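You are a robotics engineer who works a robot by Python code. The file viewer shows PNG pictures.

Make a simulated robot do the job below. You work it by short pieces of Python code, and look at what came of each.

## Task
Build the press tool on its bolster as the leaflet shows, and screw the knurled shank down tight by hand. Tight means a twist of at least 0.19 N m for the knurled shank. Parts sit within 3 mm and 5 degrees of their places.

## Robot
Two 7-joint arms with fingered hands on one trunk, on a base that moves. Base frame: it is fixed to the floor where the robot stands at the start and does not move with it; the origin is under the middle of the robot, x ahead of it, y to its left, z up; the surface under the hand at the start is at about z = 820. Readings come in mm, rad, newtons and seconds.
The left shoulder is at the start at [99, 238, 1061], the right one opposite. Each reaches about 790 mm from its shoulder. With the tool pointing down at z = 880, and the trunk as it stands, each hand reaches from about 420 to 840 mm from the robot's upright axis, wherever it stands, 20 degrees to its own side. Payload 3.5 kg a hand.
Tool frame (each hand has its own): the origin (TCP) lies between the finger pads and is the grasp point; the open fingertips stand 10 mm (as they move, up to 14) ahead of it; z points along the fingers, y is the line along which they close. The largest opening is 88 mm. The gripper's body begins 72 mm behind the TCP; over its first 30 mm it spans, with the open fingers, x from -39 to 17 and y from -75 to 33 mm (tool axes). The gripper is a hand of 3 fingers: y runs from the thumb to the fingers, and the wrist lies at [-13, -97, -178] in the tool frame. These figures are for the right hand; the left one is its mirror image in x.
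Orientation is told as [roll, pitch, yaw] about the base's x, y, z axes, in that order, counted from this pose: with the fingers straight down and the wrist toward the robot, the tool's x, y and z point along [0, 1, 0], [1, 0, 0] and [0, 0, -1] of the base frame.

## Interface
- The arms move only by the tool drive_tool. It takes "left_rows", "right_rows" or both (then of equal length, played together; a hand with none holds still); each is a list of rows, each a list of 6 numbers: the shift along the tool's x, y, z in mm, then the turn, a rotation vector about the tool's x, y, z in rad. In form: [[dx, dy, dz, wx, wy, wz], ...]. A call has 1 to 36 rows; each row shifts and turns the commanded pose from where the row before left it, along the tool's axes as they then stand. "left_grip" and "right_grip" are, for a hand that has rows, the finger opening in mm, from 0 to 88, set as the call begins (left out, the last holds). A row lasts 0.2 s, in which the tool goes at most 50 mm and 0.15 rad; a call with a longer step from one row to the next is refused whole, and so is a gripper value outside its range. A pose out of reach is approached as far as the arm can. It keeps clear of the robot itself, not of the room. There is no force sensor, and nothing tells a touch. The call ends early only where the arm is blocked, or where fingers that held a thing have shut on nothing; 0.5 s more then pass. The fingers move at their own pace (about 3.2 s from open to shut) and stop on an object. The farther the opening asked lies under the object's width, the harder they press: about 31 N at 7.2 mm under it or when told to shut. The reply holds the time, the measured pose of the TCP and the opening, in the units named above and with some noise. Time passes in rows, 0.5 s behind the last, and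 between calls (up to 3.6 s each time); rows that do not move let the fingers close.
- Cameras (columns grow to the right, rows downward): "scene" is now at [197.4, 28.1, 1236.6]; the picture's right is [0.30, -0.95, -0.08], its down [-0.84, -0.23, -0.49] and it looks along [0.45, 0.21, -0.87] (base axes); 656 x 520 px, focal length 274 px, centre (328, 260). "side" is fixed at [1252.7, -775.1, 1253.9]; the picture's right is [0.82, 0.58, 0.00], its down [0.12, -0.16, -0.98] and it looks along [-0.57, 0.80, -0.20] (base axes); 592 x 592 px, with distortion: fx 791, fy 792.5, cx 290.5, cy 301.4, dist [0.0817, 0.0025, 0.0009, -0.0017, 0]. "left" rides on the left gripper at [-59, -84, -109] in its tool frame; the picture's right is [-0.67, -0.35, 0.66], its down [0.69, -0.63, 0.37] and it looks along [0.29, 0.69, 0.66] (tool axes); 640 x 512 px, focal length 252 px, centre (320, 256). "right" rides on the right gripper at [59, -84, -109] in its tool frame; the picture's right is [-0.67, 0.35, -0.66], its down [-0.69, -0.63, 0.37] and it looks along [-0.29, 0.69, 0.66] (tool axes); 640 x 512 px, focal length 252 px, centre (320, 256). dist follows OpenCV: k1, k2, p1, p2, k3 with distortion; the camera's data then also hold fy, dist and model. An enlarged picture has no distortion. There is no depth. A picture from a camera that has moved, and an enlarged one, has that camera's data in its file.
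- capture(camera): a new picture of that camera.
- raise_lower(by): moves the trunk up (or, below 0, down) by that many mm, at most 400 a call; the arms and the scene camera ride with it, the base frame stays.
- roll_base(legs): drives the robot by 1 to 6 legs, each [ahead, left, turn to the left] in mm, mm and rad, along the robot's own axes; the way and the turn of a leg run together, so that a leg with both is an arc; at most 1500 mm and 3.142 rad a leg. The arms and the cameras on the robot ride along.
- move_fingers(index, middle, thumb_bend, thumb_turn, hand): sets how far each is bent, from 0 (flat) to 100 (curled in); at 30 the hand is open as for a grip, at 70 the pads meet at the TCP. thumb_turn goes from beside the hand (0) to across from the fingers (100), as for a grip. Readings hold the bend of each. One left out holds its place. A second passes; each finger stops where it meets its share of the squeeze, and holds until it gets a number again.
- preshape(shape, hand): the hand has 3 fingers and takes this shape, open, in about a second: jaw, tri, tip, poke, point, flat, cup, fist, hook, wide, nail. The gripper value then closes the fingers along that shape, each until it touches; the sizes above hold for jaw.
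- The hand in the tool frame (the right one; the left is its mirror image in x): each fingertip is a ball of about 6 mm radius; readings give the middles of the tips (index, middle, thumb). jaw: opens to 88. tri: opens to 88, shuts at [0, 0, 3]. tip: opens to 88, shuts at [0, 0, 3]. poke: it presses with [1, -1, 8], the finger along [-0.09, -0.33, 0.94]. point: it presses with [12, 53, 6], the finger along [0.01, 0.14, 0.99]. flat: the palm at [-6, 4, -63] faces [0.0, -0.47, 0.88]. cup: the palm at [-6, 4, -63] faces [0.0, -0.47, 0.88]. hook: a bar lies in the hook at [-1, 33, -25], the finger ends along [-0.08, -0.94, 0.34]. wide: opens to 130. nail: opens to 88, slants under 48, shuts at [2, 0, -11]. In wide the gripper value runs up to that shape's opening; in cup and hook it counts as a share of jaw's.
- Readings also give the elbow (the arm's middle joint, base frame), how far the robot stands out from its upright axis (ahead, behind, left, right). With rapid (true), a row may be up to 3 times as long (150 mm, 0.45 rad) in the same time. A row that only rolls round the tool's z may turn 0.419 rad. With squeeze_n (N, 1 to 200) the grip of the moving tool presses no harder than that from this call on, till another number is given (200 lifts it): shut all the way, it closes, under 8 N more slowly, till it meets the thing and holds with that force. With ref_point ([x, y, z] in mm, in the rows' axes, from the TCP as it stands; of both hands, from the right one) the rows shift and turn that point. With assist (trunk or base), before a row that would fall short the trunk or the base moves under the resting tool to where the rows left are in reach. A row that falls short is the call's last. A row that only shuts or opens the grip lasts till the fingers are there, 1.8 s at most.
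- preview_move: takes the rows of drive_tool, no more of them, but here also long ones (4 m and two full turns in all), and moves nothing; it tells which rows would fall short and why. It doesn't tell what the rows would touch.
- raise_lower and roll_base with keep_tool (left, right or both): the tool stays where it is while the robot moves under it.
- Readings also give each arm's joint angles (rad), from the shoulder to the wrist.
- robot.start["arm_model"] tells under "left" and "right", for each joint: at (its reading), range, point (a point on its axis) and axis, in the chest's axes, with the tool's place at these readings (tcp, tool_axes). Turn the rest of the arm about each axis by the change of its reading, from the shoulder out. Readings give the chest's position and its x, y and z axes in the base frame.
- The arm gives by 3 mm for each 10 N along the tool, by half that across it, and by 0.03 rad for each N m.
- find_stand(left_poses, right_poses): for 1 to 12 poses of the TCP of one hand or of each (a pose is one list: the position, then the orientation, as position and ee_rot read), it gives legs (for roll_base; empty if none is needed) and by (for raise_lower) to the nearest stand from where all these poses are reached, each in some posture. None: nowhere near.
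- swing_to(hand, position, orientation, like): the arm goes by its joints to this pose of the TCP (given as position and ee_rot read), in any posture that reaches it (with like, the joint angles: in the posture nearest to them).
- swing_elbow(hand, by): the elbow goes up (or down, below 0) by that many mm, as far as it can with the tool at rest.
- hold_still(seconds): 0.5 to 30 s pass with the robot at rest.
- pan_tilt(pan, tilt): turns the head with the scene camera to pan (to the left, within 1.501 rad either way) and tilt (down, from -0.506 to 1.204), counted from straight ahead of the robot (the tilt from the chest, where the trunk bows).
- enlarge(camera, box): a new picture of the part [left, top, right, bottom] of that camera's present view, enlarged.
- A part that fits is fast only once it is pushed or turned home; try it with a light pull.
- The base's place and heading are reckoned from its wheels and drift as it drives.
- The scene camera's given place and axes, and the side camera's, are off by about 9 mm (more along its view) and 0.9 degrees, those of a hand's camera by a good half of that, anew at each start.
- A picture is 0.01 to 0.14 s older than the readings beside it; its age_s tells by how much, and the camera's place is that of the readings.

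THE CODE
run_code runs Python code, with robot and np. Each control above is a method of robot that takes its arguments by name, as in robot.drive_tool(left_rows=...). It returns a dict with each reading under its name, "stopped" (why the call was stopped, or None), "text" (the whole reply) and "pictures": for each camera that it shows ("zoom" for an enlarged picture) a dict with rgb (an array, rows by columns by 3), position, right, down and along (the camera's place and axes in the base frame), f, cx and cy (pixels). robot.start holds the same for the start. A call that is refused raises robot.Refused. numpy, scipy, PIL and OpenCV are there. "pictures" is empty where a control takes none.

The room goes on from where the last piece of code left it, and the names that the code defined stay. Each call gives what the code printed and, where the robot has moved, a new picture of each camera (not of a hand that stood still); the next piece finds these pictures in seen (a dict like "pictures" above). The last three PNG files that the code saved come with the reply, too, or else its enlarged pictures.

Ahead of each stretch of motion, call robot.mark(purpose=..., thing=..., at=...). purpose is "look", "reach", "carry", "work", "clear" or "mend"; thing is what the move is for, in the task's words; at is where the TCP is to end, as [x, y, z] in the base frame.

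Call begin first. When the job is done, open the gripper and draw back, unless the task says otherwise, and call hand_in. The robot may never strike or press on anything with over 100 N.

Request:
begin()

```text
The code runs in /workdir/runs/start0.
time_s: 0.0
left_position: [409.9, 327.6, 1134.2]
left_ee_rot: [-0.002, 0.001, -0.002]
left_finger_gap: 87.5
left_shape: jaw
left_bend: [30.0, 30.0, 30.0, 97.0]
left_fingertips: [[-4.3, 49.6, 1.7], [9.4, 49.5, 2.8], [-0.1, -49.8, 1.9]]
left_joint angles: [0.929, 2.309, -0.152, 2.096, 2.477, -1.388, 1.0]
left_elbow: [61.9, 473.9, 1248.5]
right_position: [544.0, -140.4, 1190.9]
right_ee_rot: [0.0, 0.002, 0.0]
right_finger_gap: 87.5
right_shape: jaw
right_bend: [30.0, 30.0, 30.0, 97.0]
right_fingertips: [[4.5, 49.2, 1.3], [-9.4, 49.6, 3.2], [0.4, -49.7, 0.9]]
right_joint angles: [2.416, 1.147, -1.422, 1.607, -2.072, 1.868, -2.74]
right_elbow: [295.1, -376.9, 1265.7]
trunk travel left (down, up): [-149.0, 305.0]
robot x, y, heading: [1.6, 0.0, 0.001]
stands out: [608.0, 234.0, 551.0, 444.0]
chest position: [46.2, 0.4, 1065.0]
chest axes: [[0.9693, -0.0002, -0.246], [0.0, 1.0, -0.0006], [0.246, 0.0006, 0.9693]]
head pan, tilt: [0.312, 0.819]
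at 0 s; pictures: scene, right, left, side
```

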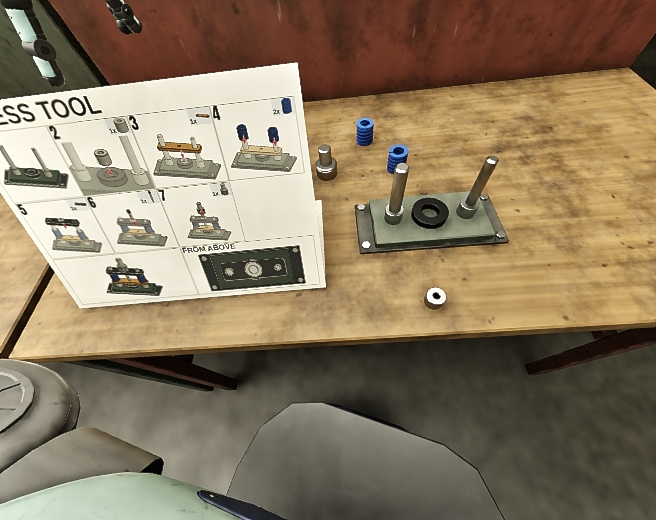

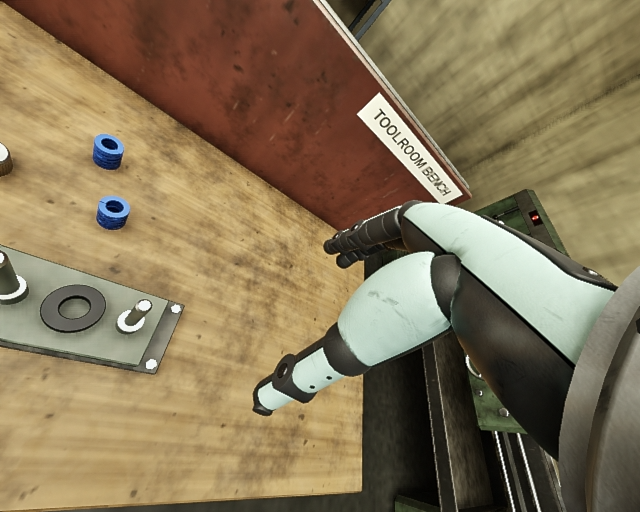

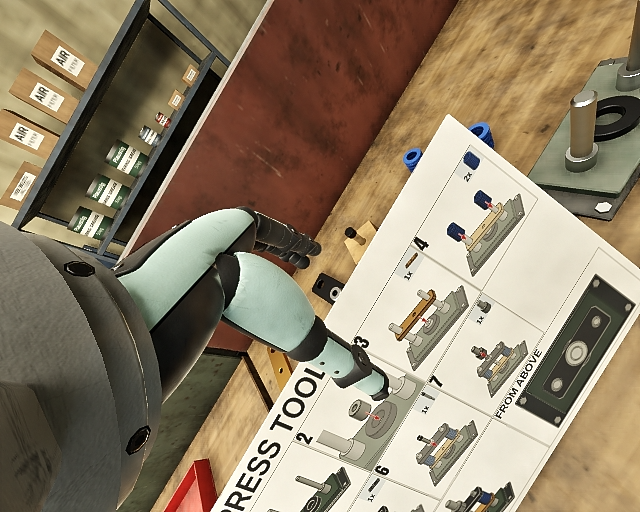

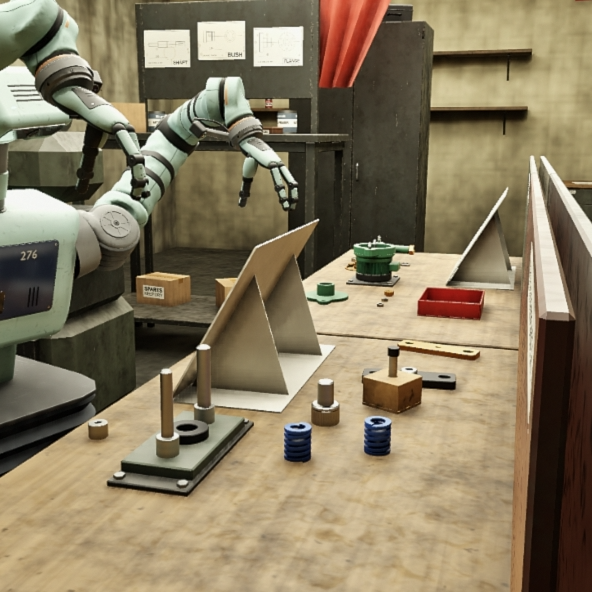

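```python
from PIL import Image
def save(p,n): Image.fromarray(p['rgb']).save(n)
def zoom(cam,box,n=None):
    r=robot.enlarge(camera=cam,box=box); p=r['pictures']['zoom']
    if n: save(p,n)
    return p
print(robot.start.keys())
for k,v in robot.start['pictures'].items(): print(k,{a:b for a,b in v.items() if a!='rgb'})
p=zoom('scene',[0,90,160,220],'a.png')
print(p['rgb'].shape,{a:b for a,b in p.items() if a!='rgb'})
zoom('scene',[140,80,320,210],'b.png')
zoom('scene',[20,185,180,310],'c.png')
```

```text
dict_keys(['stopped', 'text', 'time_s', 'left_position', 'left_ee_rot', 'left_finger_gap', 'left_shape', 'left_bend', 'left_fingertips', 'left_joint angles', 'left_elbow', 'right_position', 'right_ee_rot', 'right_finger_gap', 'right_shape', 'right_bend', 'right_fingertips', 'right_joint angles', 'right_elbow', 'trunk travel left (down, up)', 'robot x, y, heading', 'stands out', 'chest position', 'chest axes', 'head pan, tilt', 'pictures', 'arm_model'])
scene {'position': array([ 197.4,   28.1, 1236.6]), 'right': array([ 0.2984, -0.9515, -0.0751]), 'down': array([-0.8416, -0.2252, -0.491 ]), 'along': array([ 0.4502,  0.2098, -0.8679]), 'f': 274.2, 'cx': 328.0, 'cy': 260.0, 'age_s': 0.023}
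right {'position': array([ 461. ,  -80.6, 1299.3]), 'right': array([ 0.3503, -0.6703,  0.6542]), 'down': array([-0.6287, -0.6861, -0.3663]), 'along': array([ 0.6943, -0.283 , -0.6617]), 'f': 252.5, 'cx': 320.0, 'cy': 256.0, 'age_s': 0.034}
left {'position': array([ 325.8,  268.3, 1242.9]), 'right': array([-0.3489, -0.6705, -0.6547]), 'down': array([-0.6312,  0.6845, -0.3646]), 'along': array([ 0.6927,  0.286 , -0.6621]), 'f': 252.5, 'cx': 320.0, 'cy': 256.0, 'age_s': 0.02}
side {'position': array([1252.7, -775.1, 1253.9]), 'right': array([0.8152, 0.5792, 0.    ]), 'down': array([ 0.115 , -0.1619, -0.9801]), 'along': array([-0.5676,  0.799 , -0.1986]), 'f': 791.0, 'cx': 290.5, 'cy': 301.4, 'fy': 792.5, 'dist': array([ 0.0817,  0.0025,  0.0009, -0.0017,  0.    ]), 'model': 'radial', 'age_s': 0.047}
(520, 656, 3) {'position': array([ 197.4,   28.1, 1236.6]), 'right': array([ 0.2984, -0.9515, -0.0751]), 'down': array([-0.8416, -0.2252, -0.491 ]), 'along': array([ 0.4502,  0.2098, -0.8679]), 'f': 1096.7, 'cx': 1312.0, 'cy': 680.0, 'age_s': 0.023}
at 0 s; pictures: a.png, b.png, c.png
```

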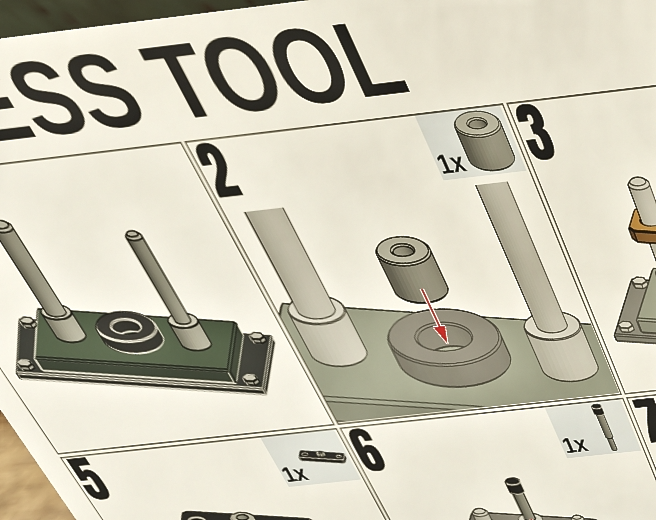

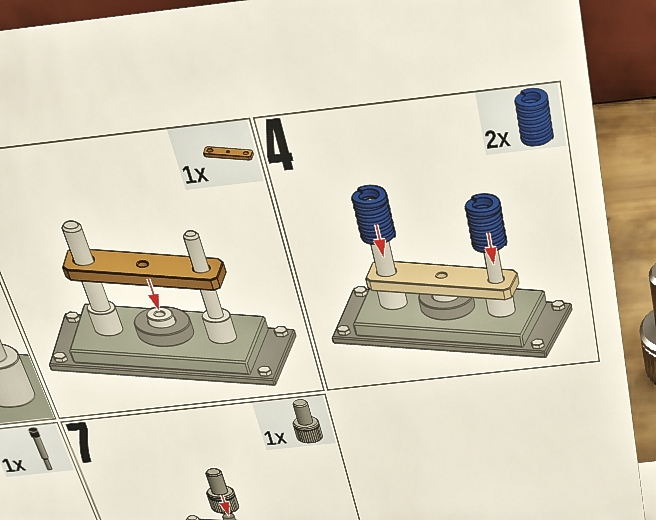

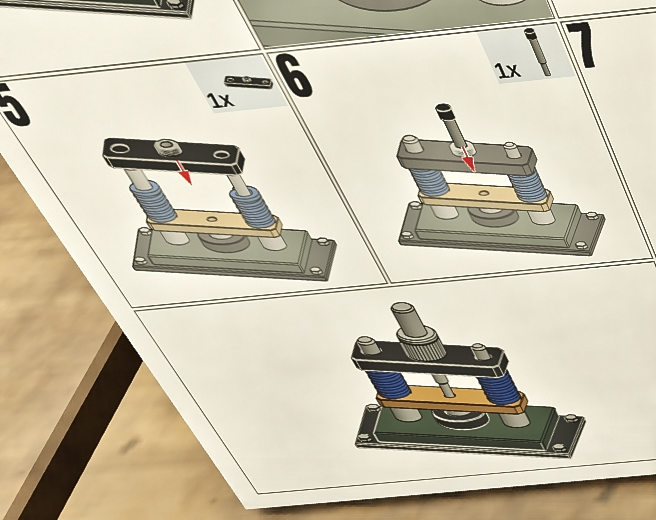

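```python
zoom('scene',[160,175,260,250],'a.png')
zoom('scene',[180,230,320,310],'b.png')
zoom('scene',[35,200,125,265],'c.png')
```

```text
at 0 s; pictures: a.png, b.png, c.png
```

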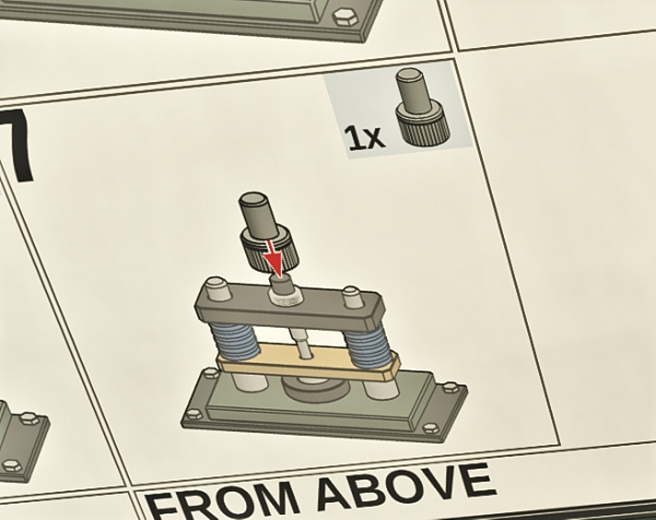

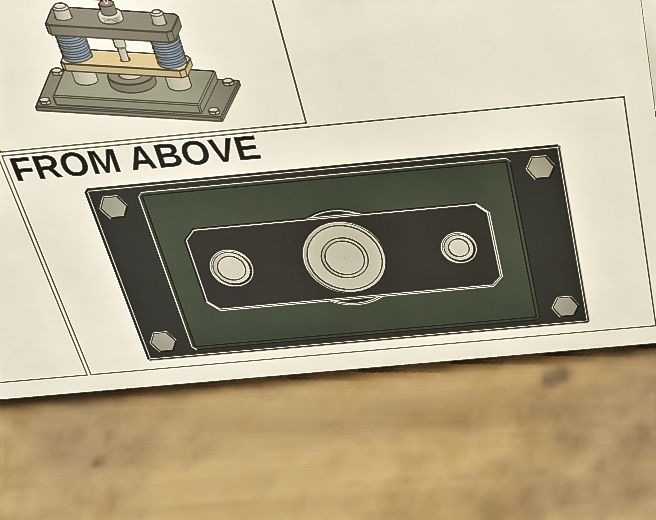

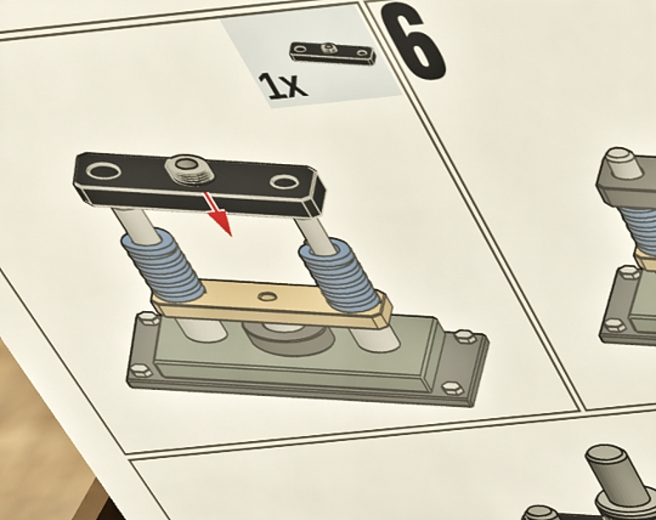

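```python
zoom('side',[350,320,490,430],'a.png')
zoom('side',[270,365,400,475],'b.png')
zoom('side',[80,330,260,510],'c.png')
```

```text
at 0 s; pictures: a.png, b.png, c.png
```

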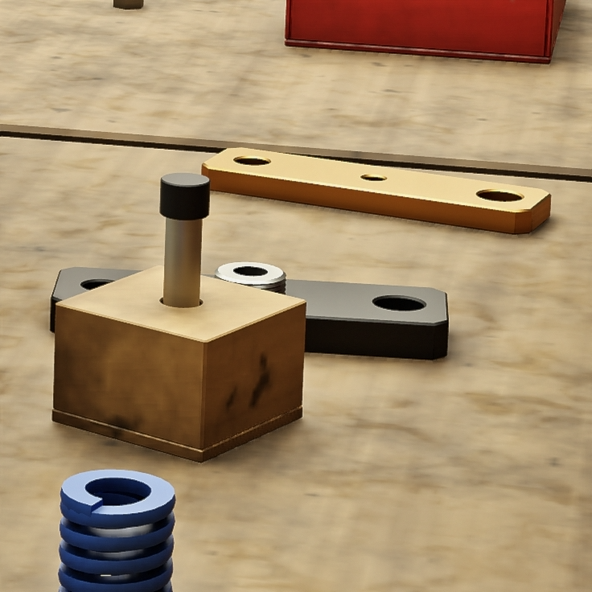

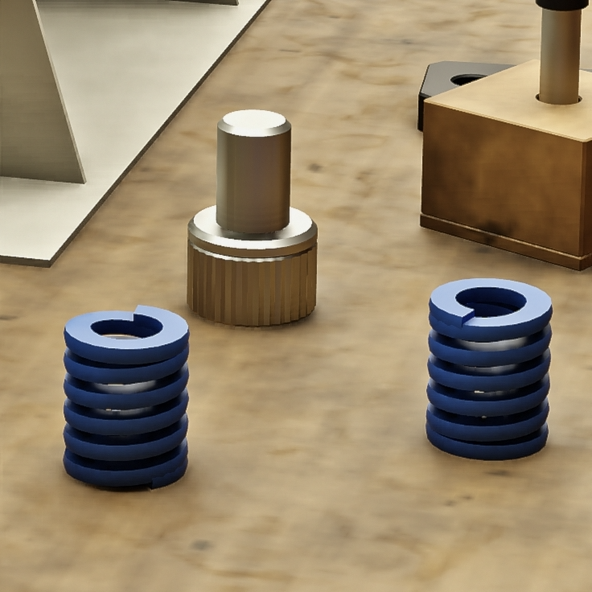

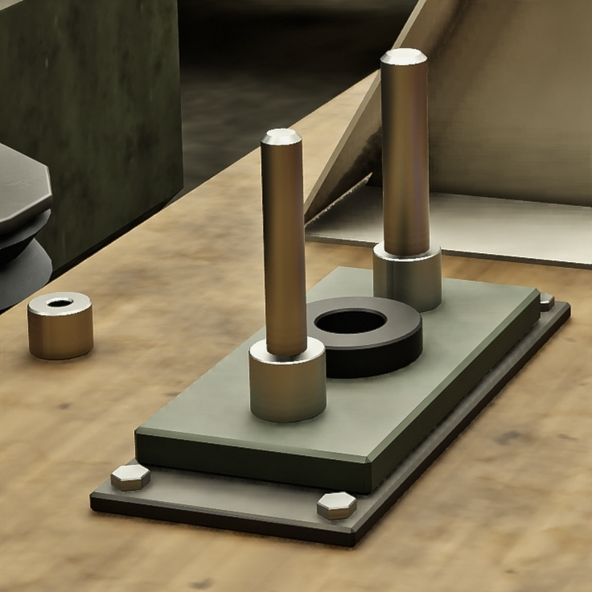

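```python
Z={}
Z['sb']=zoom('scene',[350,140,515,270],'a.png')
Z['sp']=zoom('scene',[305,105,420,195],'b.png')
Z['sd']=zoom('scene',[405,275,465,322],'c.png')
print(robot.start['arm_model'])
```

```text
{'left': {'at': [0.92886, 2.30855, -0.15167, 2.09544, 2.47575, -1.38719, 0.9999], 'range': [[-1.15192, 2.96706], [-0.40143, 2.56563], [-2.56563, 2.56563], [0.03491, 2.51327], [-2.86234, 2.86234], [-2.86234, 2.86234], [-3.00197, 3.00197]], 'point': [[36.4, 172.3, 0.7], [52.3, 237.4, 8.4], [21.5, 308.7, 54.4], [-30.2, 470.9, 182.0], [42.4, 440.5, 236.9], [193.2, 338.6, 304.9], [236.2, 338.6, 270.6]], 'axis': [[0.0011, -0.9552, -0.2961], [0.5963, -0.2371, 0.7669], [0.3412, -0.7899, -0.5095], [0.6281, 0.5949, -0.5016], [-0.7762, 0.5245, -0.3499], [-0.8454, -0.4686, -0.2566], [-0.7809, -0.0008, 0.6247]], 'slides': [False, False, False, False, False, False, False], 'tcp': [331.1, 326.0, 156.6], 'tool_axes': [[-0.0008, 1.0, 0.0002], [0.9688, 0.0008, 0.2477], [0.2477, 0.0004, -0.9688]]}, 'right': {'at': [2.41641, 1.14738, -1.42262, 1.60797, -2.07205, 1.8675, -2.73947], 'range': [[-1.15192, 2.96706], [-0.40143, 2.56563], [-2.56563, 2.56563], [0.03491, 2.51327], [-2.86234, 2.86234], [-2.86234, 2.86234], [-3.00197, 3.00197]], 'point': [[36.5, -173.7, 0.5], [49.6, -230.8, 33.7], [89.1, -282.3, 96.6], [192.1, -378.8, 255.7], [238.4, -317.6, 313.4], [309.0, -154.6, 392.2], [351.9, -154.5, 357.8]], 'axis': [[-0.0008, -0.9555, 0.2949], [0.7503, -0.1955, -0.6315], [0.437, -0.57, 0.6958], [-0.8153, 0.0756, 0.574], [0.3632, 0.8388, 0.4055], [0.1785, 0.7975, -0.5763], [0.7807, 0.0009, -0.6249]], 'slides': [False, False, False, False, False, False, False], 'tcp': [446.9, -141.7, 243.9], 'tool_axes': [[-0.0002, 1.0, 0.0011], [0.9689, -0.0001, 0.2475], [0.2475, 0.0011, -0.9689]]}}
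at 0 s; pictures: a.png, b.png, c.png
```

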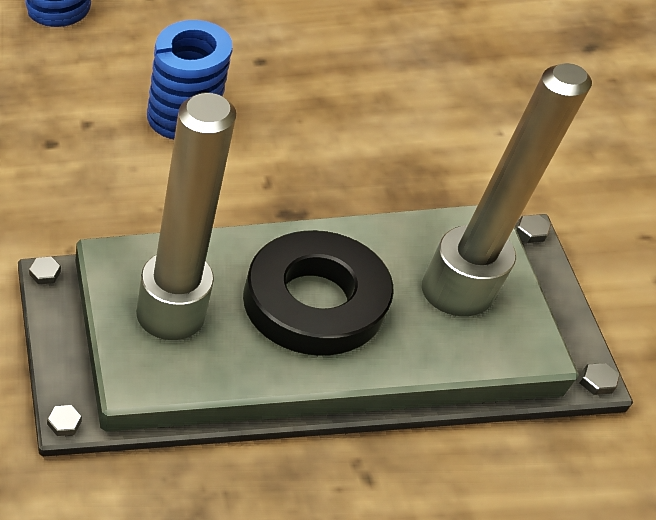

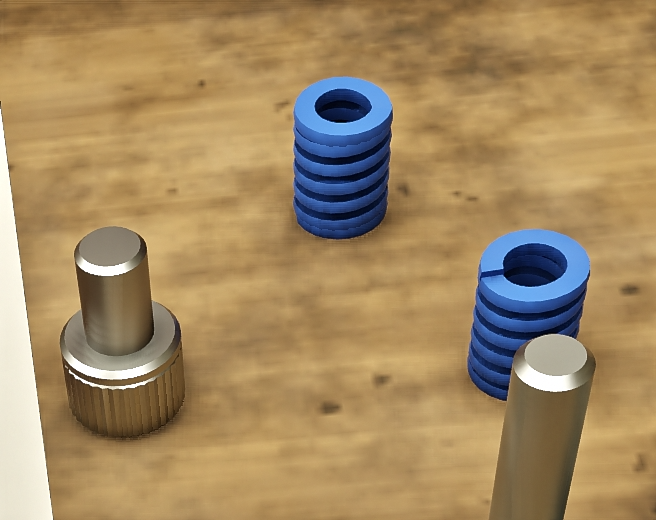

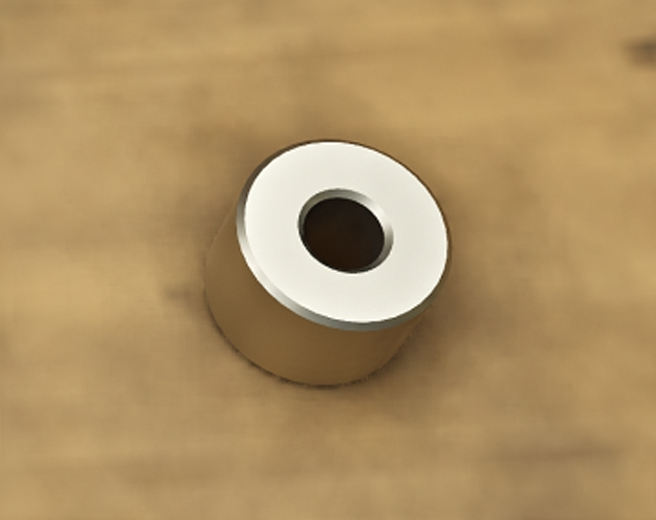

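```python
Z['rb']=zoom('right',[0,230,200,390],'a.png')
Z['lp']=zoom('left',[290,200,410,320],'b.png')
Z['lb']=zoom('left',[440,40,640,240],'c.png')
```

```text
at 0 s; pictures: a.png, b.png, c.png
```

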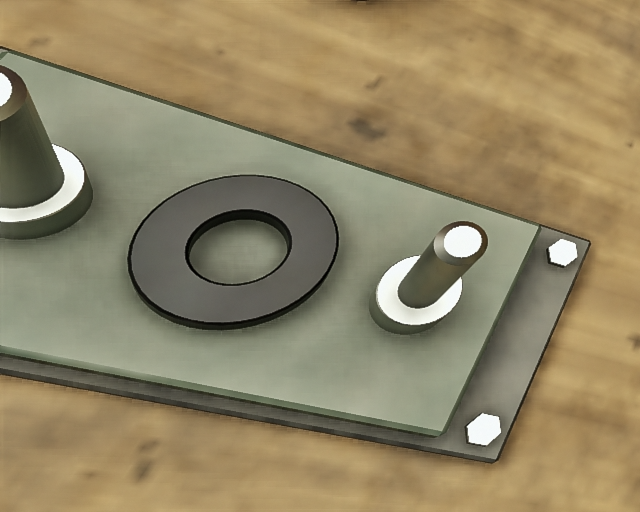

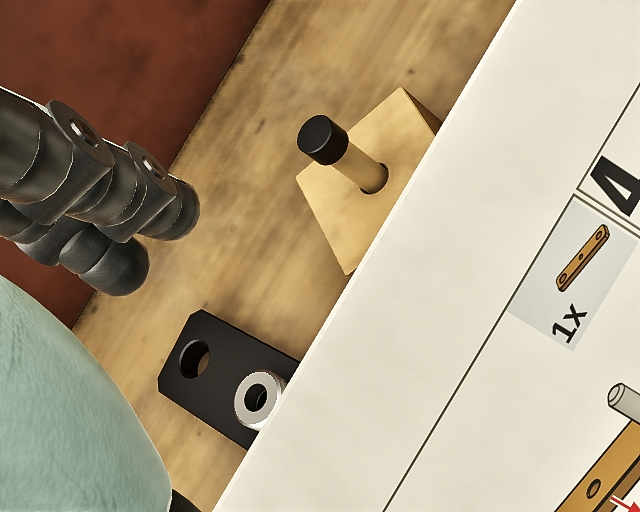

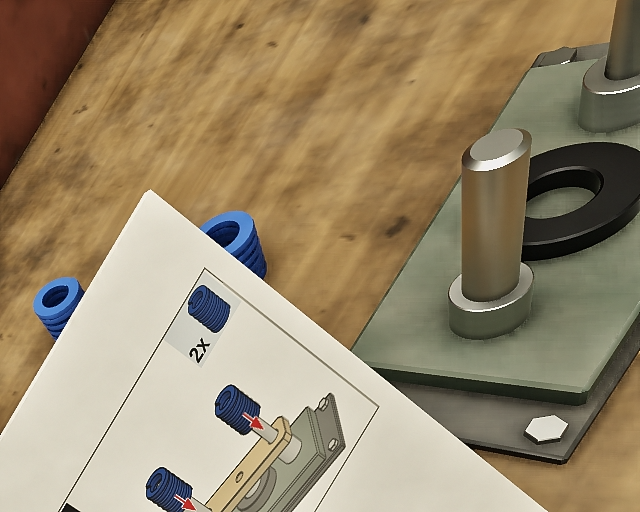

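```python
from scipy.spatial.transform import Rotation as Rot
from scipy.optimize import least_squares
import cv2
np.set_printoptions(precision=2,suppress=True,linewidth=150)
Z['d1']=zoom('side',[350,320,490,430])
Z['d2']=zoom('side',[270,365,400,475])
Z['d3']=zoom('side',[80,330,260,510])
def ray(p,u,v):
    d=p['along']+p['right']*(u-p['cx'])/p['f']+p['down']*(v-p['cy'])/p.get('fy',p['f'])
    return np.array(p['position'],float),d/np.linalg.norm(d)
def onz(p,u,v,z):
    o,d=ray(p,u,v); return o+d*(z-o[2])/d[2]
def proj(p,X):
    q=np.asarray(X,float)-p['position']; z=q@p['along']
    return np.stack([p['cx']+p['f']*(q@p['right'])/z,p['cy']+p.get('fy',p['f'])*(q@p['down'])/z],-1)
def tri(obs):
    A=np.zeros((3,3));b=np.zeros(3);rs=[]
    for p,u,v in obs:
        o,d=ray(p,u,v);M=np.eye(3)-np.outer(d,d);A+=M;b+=M@o;rs.append((o,M))
    X=np.linalg.solve(A,b); return X,np.array([np.linalg.norm(M@(X-o)) for o,M in rs])
R0=np.array([[0,1,0],[1,0,0],[0,0,-1.]]).T
def Rtool(rpy): return Rot.from_euler('xyz',rpy).as_matrix()@R0
print('postL',tri([(Z['sb'],208,108),(Z['d3'],404,54),(Z['lb'],497,145)]))
print('postR',tri([(Z['sb'],569,75),(Z['d3'],281,133),(Z['rb'],462,241)]))
print('die',tri([(Z['sd'],346,231),(Z['d3'],60,302)]))
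print('punch',tri([(Z['lp'],315,134),(Z['d1'],185,179)]))
for k in Z: print(k,Z[k]['f'],Z[k]['cx'],Z[k]['cy'],Z[k].get('fy'))
Z['dr']=zoom('side',[65,130,165,230],'a.png')
Z['dl']=zoom('side',[220,140,320,240],'b.png')
Z['rs']=zoom('right',[0,110,160,238],'c.png')
```

```text
postL (array([512.32,  46.64, 960.66]), array([7.75, 6.07, 6.01]))
postR (array([552.45, -70.47, 964.4 ]), array([6.86, 3.24, 3.85]))
die (array([384.83, -45.72, 852.19]), array([6.32, 6.32]))
punch (array([662.23, 337.96, 920.3 ]), array([6.34, 6.34]))
sb 1090.1 -87.5 478.7 None
sp 1564.0 131.2 887.5 None
sd 2997.7 -841.9 -160.9 None
rb 808.0 1024.0 83.2 None
lp 1077.3 192.0 238.9 None
lb 646.4 -179.2 553.0 None
d1 3361.8 -252.5 -15.3 None
d2 3606.1 93.4 -241.7 None
d3 2618.5 691.8 -93.3 None
at 0 s; pictures: a.png, b.png, c.png
```

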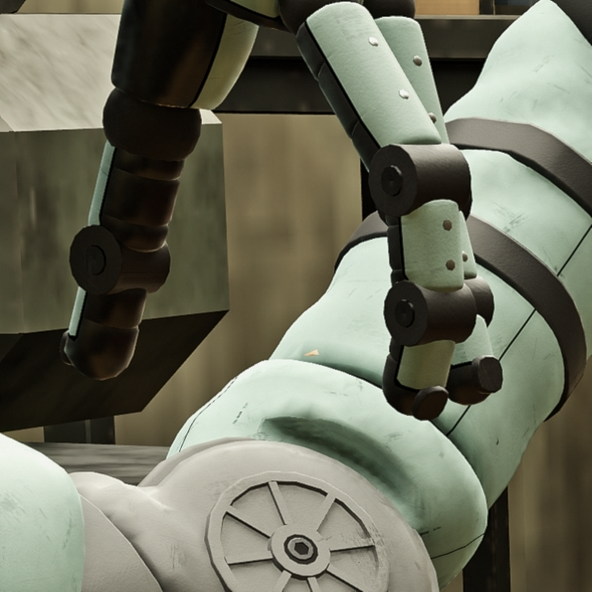

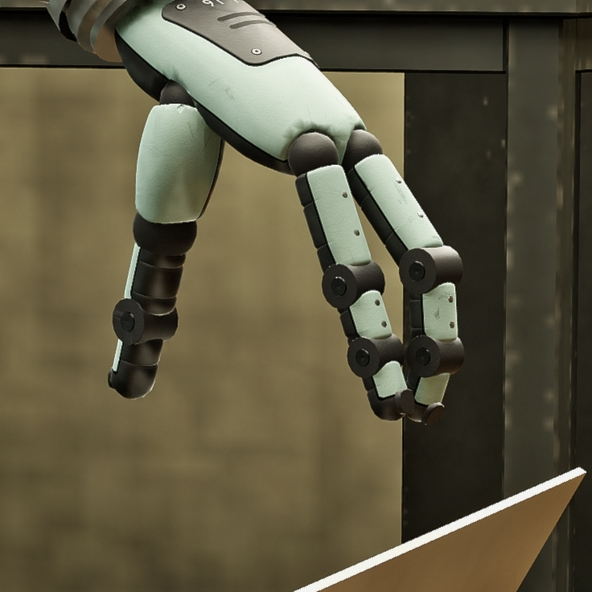

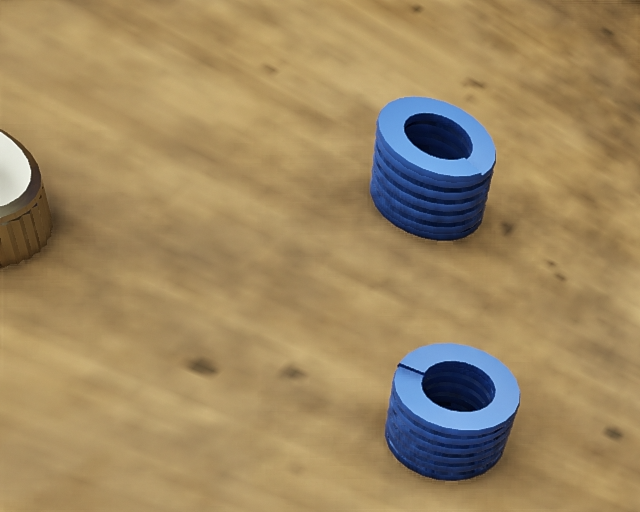

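```python
S0=robot.start
def tips(S,h):
    R=Rtool(S[h+'_ee_rot']); return np.array(S[h+'_position'])+np.array(S[h+'_fingertips'])@R.T
def draw(p,pts,n,rad=None,col=(255,0,0)):
    im=p['rgb'].copy()
    for X in pts:
        u,v=proj(p,X); 
        if abs(u)>5000 or abs(v)>5000: continue
        cv2.drawMarker(im,(int(round(u)),int(round(v))),col,cv2.MARKER_CROSS,8,1)
        if rad:
            cv2.circle(im,(int(round(u)),int(round(v))),int(rad*p['f']/((X-p['position'])@p['along'])),col,1)
    Image.fromarray(im).save(n)
Z['sf']=zoom('scene',[20,0,160,100]); draw(Z['sf'],tips(S0,'left'),'a.png',6)
Z['rf']=zoom('right',[230,220,430,430]); draw(Z['rf'],tips(S0,'right'),'b.png',6)
Z['lf']=zoom('left',[250,220,430,410]); draw(Z['lf'],tips(S0,'left'),'c.png',6)
print(proj(Z['dr'],tips(S0,'right')),proj(Z['dl'],tips(S0,'left')))
```

```text
[[454.65 403.6 ]
 [402.73 418.16]
 [ 91.86 381.43]] [[380.53 432.94]
 [407.9  433.36]
 [121.56 415.07]]
at 0 s; pictures: a.png, b.png, c.png
```

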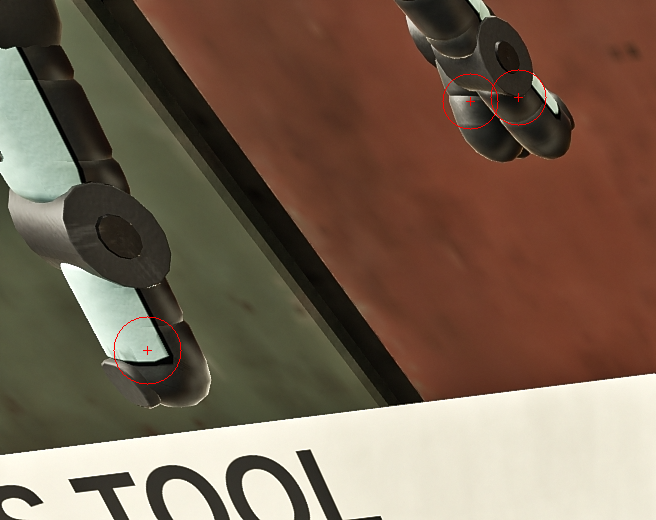

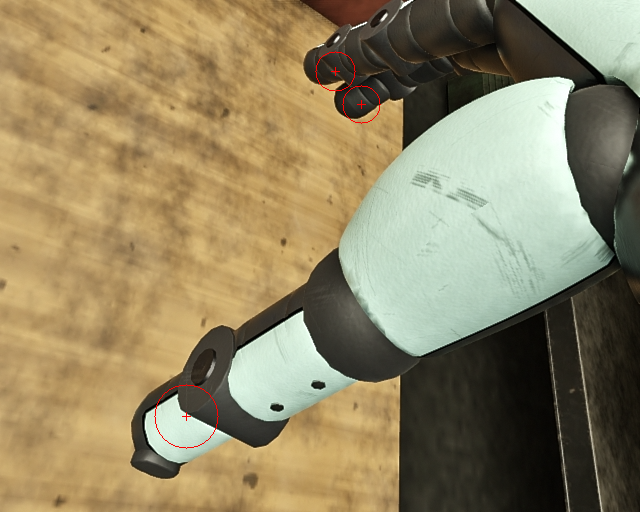

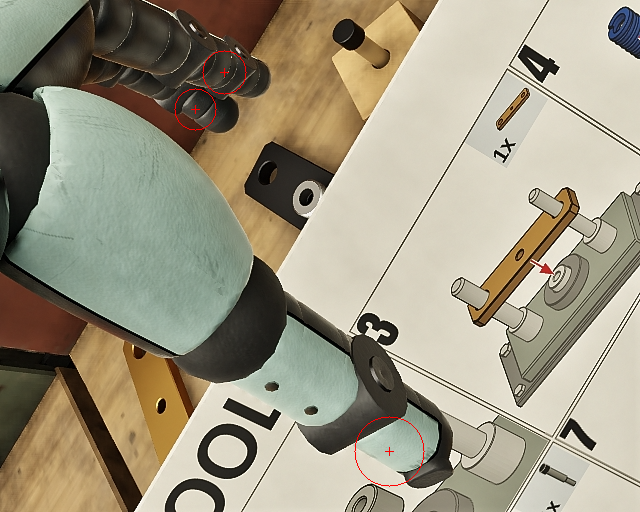

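```python
import time
SZ={'scene':(656,520),'side':(592,592),'left':(640,512),'right':(640,512)}
def tiles(cam,box,w):
    W,H=SZ[cam];h=w*H/W;out=[]
    nx=int(np.ceil((box[2]-box[0])/w));ny=int(np.ceil((box[3]-box[1])/h))
    for x in np.linspace(box[0],box[2]-w,nx):
        for y in np.linspace(box[1],box[3]-h,ny):
            p=zoom(cam,[int(x),int(y),int(x+w),int(y+h)]);p['cam']=cam;out.append(p)
    return out
X0,X1,Y0,Y1=300,900,-520,760
def ortho(ps,z=820,res=1.0,ext=None):
    x0,x1,y0,y1=ext or (X0,X1,Y0,Y1)
    xs=np.arange(x1,x0,-res);ys=np.arange(y1,y0,-res)
    G=np.stack([*np.meshgrid(xs,ys,indexing='ij'),np.full((len(xs),len(ys)),float(z))],-1)
    out=np.zeros(G.shape,np.uint8)
    for p in ps:
        uv=proj(p,G).astype(np.float32);H,W=p['rgb'].shape[:2]
        m=(uv[...,0]>=0)&(uv[...,0]<=W-1)&(uv[...,1]>=0)&(uv[...,1]<=H-1)&(((G-p['position'])@p['along'])>0)
        im=cv2.remap(p['rgb'],uv[...,0]-.5,uv[...,1]-.5,cv2.INTER_LINEAR,borderMode=cv2.BORDER_REPLICATE);out[m]=im[m]
    return out
t=time.time()
T0={'scene':tiles('scene',[0,60,656,370],170),'side':tiles('side',[0,320,540,592],140),'right':tiles('right',[0,0,370,512],190),'left':tiles('left',[200,0,640,420],150)}
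print(time.time()-t)
O0={k:ortho(v) for k,v in T0.items()}
Image.fromarray(O0['scene']).save('a.png');Image.fromarray(O0['side']).save('b.png');Image.fromarray(np.vstack([O0['right'],O0['left']])).save('c.png')
```

```text
22.19852924346924
at 0 s; pictures: a.png, b.png, c.png
```

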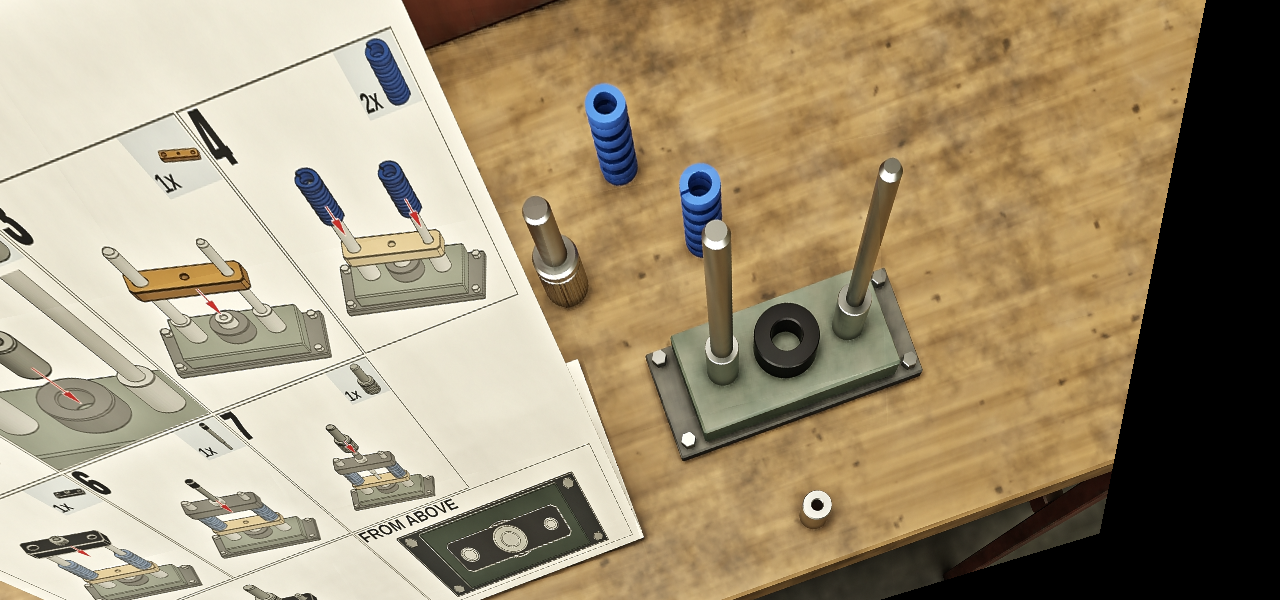

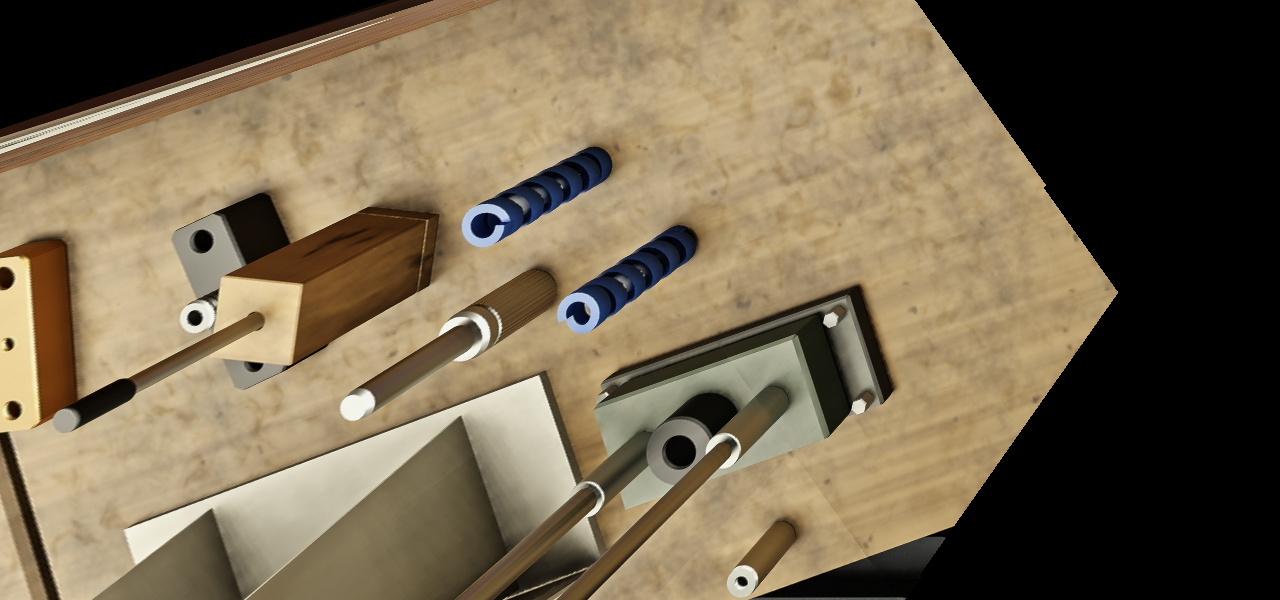

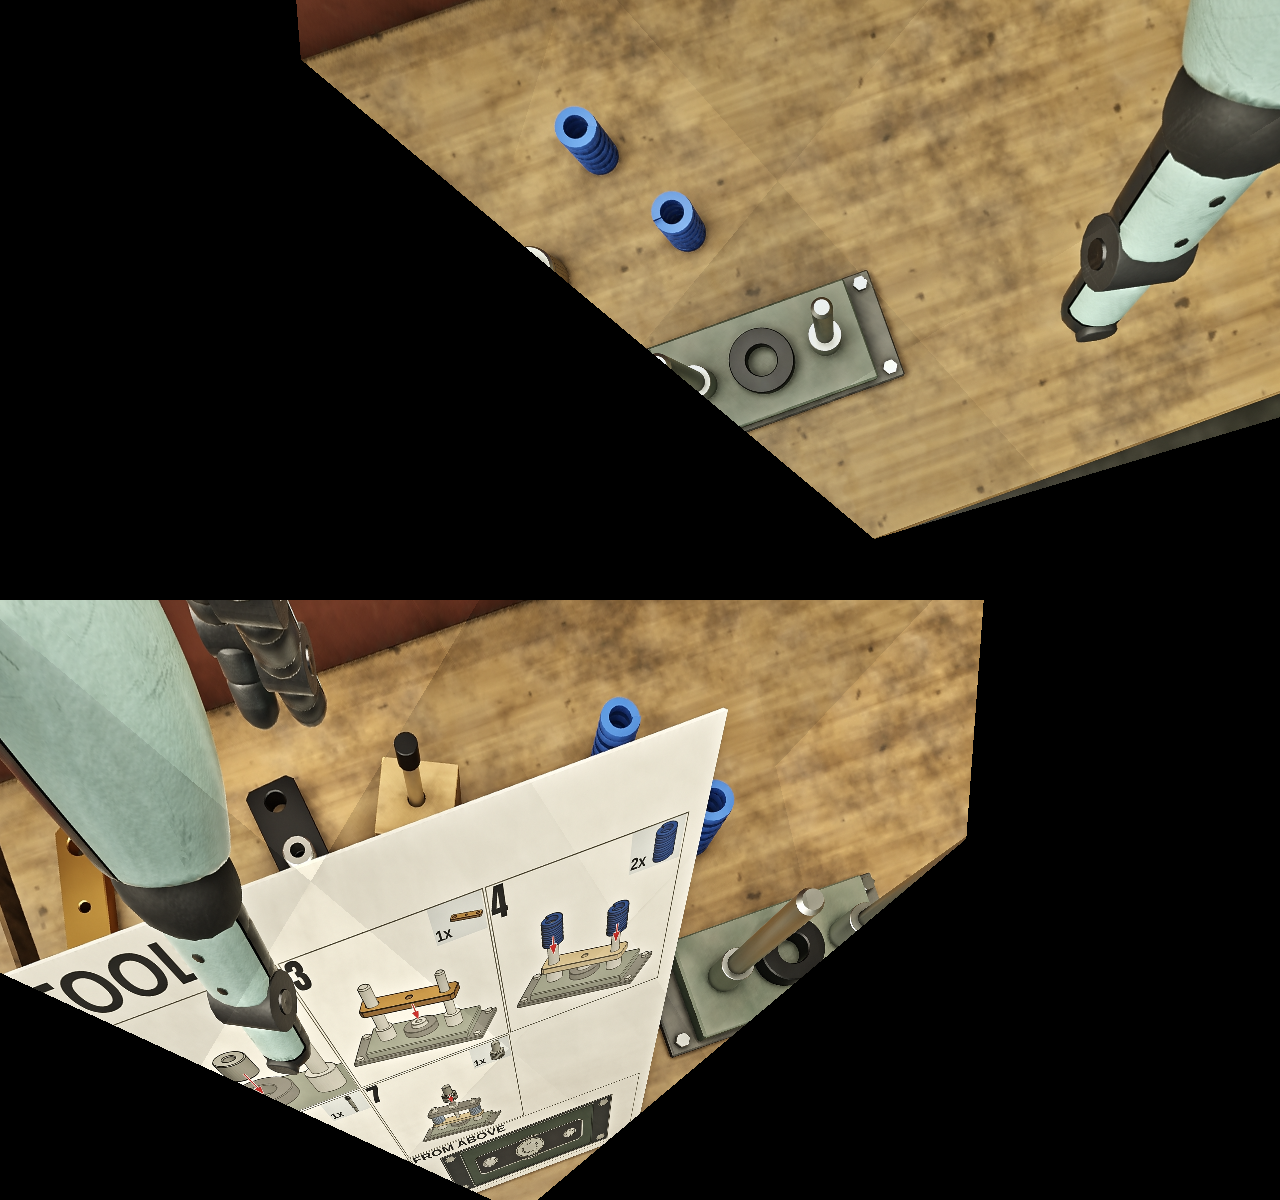

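```python
from scipy.sparse import lil_matrix
from scipy.ndimage import gaussian_filter
VIEWS={};OBS=[];KNOWN={}
def Rc(p):
    M=np.stack([p['right'],p['down'],p['along']],1);U,_,V=np.linalg.svd(M);return U@V
def addview(name,cam,ps,stand=0):
    ps=ps if isinstance(ps,list) else [ps]
    pos=np.mean([p['position'] for p in ps],0);U,_,V=np.linalg.svd(np.mean([Rc(p) for p in ps],0))
    VIEWS[name]=dict(cam=cam,pos=pos,R=U@V,stand=stand)
    for p in ps:p['view']=name;p['cam']=cam
def ob(view,p,pt,u,v,s=1.5):
    OBS.append((view,pt,(u-p['cx'])/p['f'],(v-p['cy'])/p['f'],s/p['f']))
for k in T0: addview(k+'0',k,T0[k]); print(k,np.std([p['position'] for p in T0[k]],0))
for k in Z: Z[k]['cam']={'s':'scene','d':'side','l':'left','r':'right'}[k[0]];Z[k]['view']=Z[k]['cam']+'0'
def hp(im):
    g=im.astype(np.float32).mean(-1);m=(g>0).astype(np.float32);g=np.log(g+10)
    return ((gaussian_filter(g*m,0.8)/(gaussian_filter(m,0.8)+1e-6)-gaussian_filter(g*m,7)/(gaussian_filter(m,7)+1e-6))*m).astype(np.float32)
def wood(im):
    h=cv2.cvtColor(cv2.GaussianBlur(im,(0,0),1),cv2.COLOR_RGB2HSV)
    return (h[...,0]>11)&(h[...,0]<25)&(h[...,1]>55)&(h[...,2]>55)
def match(A,B,w=24,s=34,step=40,thr=0.6):
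    a,b=hp(A),hp(B);ma,mb=wood(A),wood(B);out=[]
    b=np.pad(b*mb,s+w);
    for i in range(w,A.shape[0]-w,step):
        for j in range(w,A.shape[1]-w,step):
            if ma[i-w:i+w+1,j-w:j+w+1].mean()<.995: continue
            r=cv2.matchTemplate(b[i:i+2*(s+w)+1,j:j+2*(s+w)+1],a[i-w:i+w+1,j-w:j+w+1],cv2.TM_CCOEFF_NORMED)
            _,mx,_,(x,y)=cv2.minMaxLoc(r)
            if mx<thr or min(x,y)<1 or max(x,y)>2*s-1: continue
            I,J=i+y-s,j+x-s
            if I-w<0 or J-w<0 or mb[I-w:I+w+1,J-w:J+w+1].mean()<.99: continue
            dx=.5*(r[y,x-1]-r[y,x+1])/(r[y,x-1]-2*mx+r[y,x+1]);dy=.5*(r[y-1,x]-r[y+1,x])/(r[y-1,x]-2*mx+r[y+1,x])
            out.append((i,j,I+dy,J+dx,mx))
    return np.array(out)
for k in ['right','side','left']:
    m=match(O0['scene'],O0[k]);print(k,len(m));print(np.c_[m[:,:2],m[:,2:4]-m[:,:2],m[:,4]][::3])
```

```text
scene [0. 0. 0.]
side [0. 0. 0.]
right [0. 0. 0.]
left [0. 0. 0.]
right 81
[[  64.    504.    -20.83  -25.73    0.88]
 [  64.    704.    -14.44  -18.01    0.94]
 [  64.    824.    -10.68  -15.77    0.95]
 [  64.    944.     -6.86  -15.25    0.96]
 [  64.   1064.     -3.89  -16.34    0.98]
 [ 104.    504.    -17.11  -24.44    0.94]
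 [ 104.    704.    -12.4   -18.05    0.87]
 [ 104.    824.     -8.85  -15.65    0.93]
 [ 104.    944.     -6.07  -15.38    0.97]
 [ 104.   1064.     -2.73  -16.8     0.97]
 [ 144.    504.    -14.91  -24.85    0.81]
 [ 144.    744.     -9.67  -16.16    0.75]
 [ 144.    944.     -4.22  -15.59    0.97]
 [ 144.   1064.     -1.74  -17.27    0.97]
 [ 184.    824.     -6.07  -15.21    0.94]
 [ 184.   1024.     -1.9   -16.81    0.98]
 [ 224.    784.     -5.78  -15.35    0.92]
 [ 224.    984.     -1.82  -16.34    0.96]
 [ 264.    624.     -6.74  -17.69    0.94]
 [ 264.    984.     -1.2   -16.61    0.96]
 [ 304.    944.     -1.41  -16.13    0.96]
 [ 344.    944.     -1.64  -15.52    0.85]
 [ 384.    944.     -0.82  -15.16    0.86]
 [ 384.   1064.      0.71  -19.67    0.97]
 [ 424.    984.      0.12  -17.69    0.93]
 [ 464.    864.     -0.84  -15.24    0.93]
 [ 464.    984.     -0.04  -18.25    0.94]]
side 38
[[  64.    544.    -11.33  -26.12    0.77]
 [ 104.    544.     -8.72  -27.54    0.63]
 [ 144.    664.     -2.38  -23.73    0.72]
 [ 184.    824.      4.43  -18.52    0.63]
 [ 224.    824.      6.91  -23.29    0.64]
 [ 264.    784.      7.27  -24.83    0.64]
 [ 264.   1024.     12.74  -21.71    0.86]
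 [ 304.    984.     13.13  -22.46    0.82]
 [ 344.    944.     13.6   -24.23    0.65]
 [ 384.    944.     15.26  -27.26    0.67]
 [ 424.    904.      3.82    9.71    0.77]
 [ 464.    864.     17.62  -28.87    0.84]
 [ 504.    864.     19.69  -30.75    0.71]]
left 34
[[ 24.   784.     1.   -15.06   0.98]
 [ 24.   904.     4.54 -17.93   0.94]
 [ 64.   544.    -6.5  -12.48   0.96]
 [ 64.   744.    -0.34 -14.19   0.95]
 [ 64.   864.     3.86 -17.46   0.96]
 [104.   504.    -6.9  -12.12   0.97]
 [104.   824.     2.22 -16.15   0.94]
 [104.   944.     5.88 -20.05   0.98]
 [144.   784.     1.14 -15.45   0.92]
 [184.   784.     0.98 -15.26   0.95]
 [224.   784.     0.7  -15.38   0.94]
 [264.   784.     0.36 -15.24   0.84]]
at 0 s; pictures: none, as the robot has not moved
```

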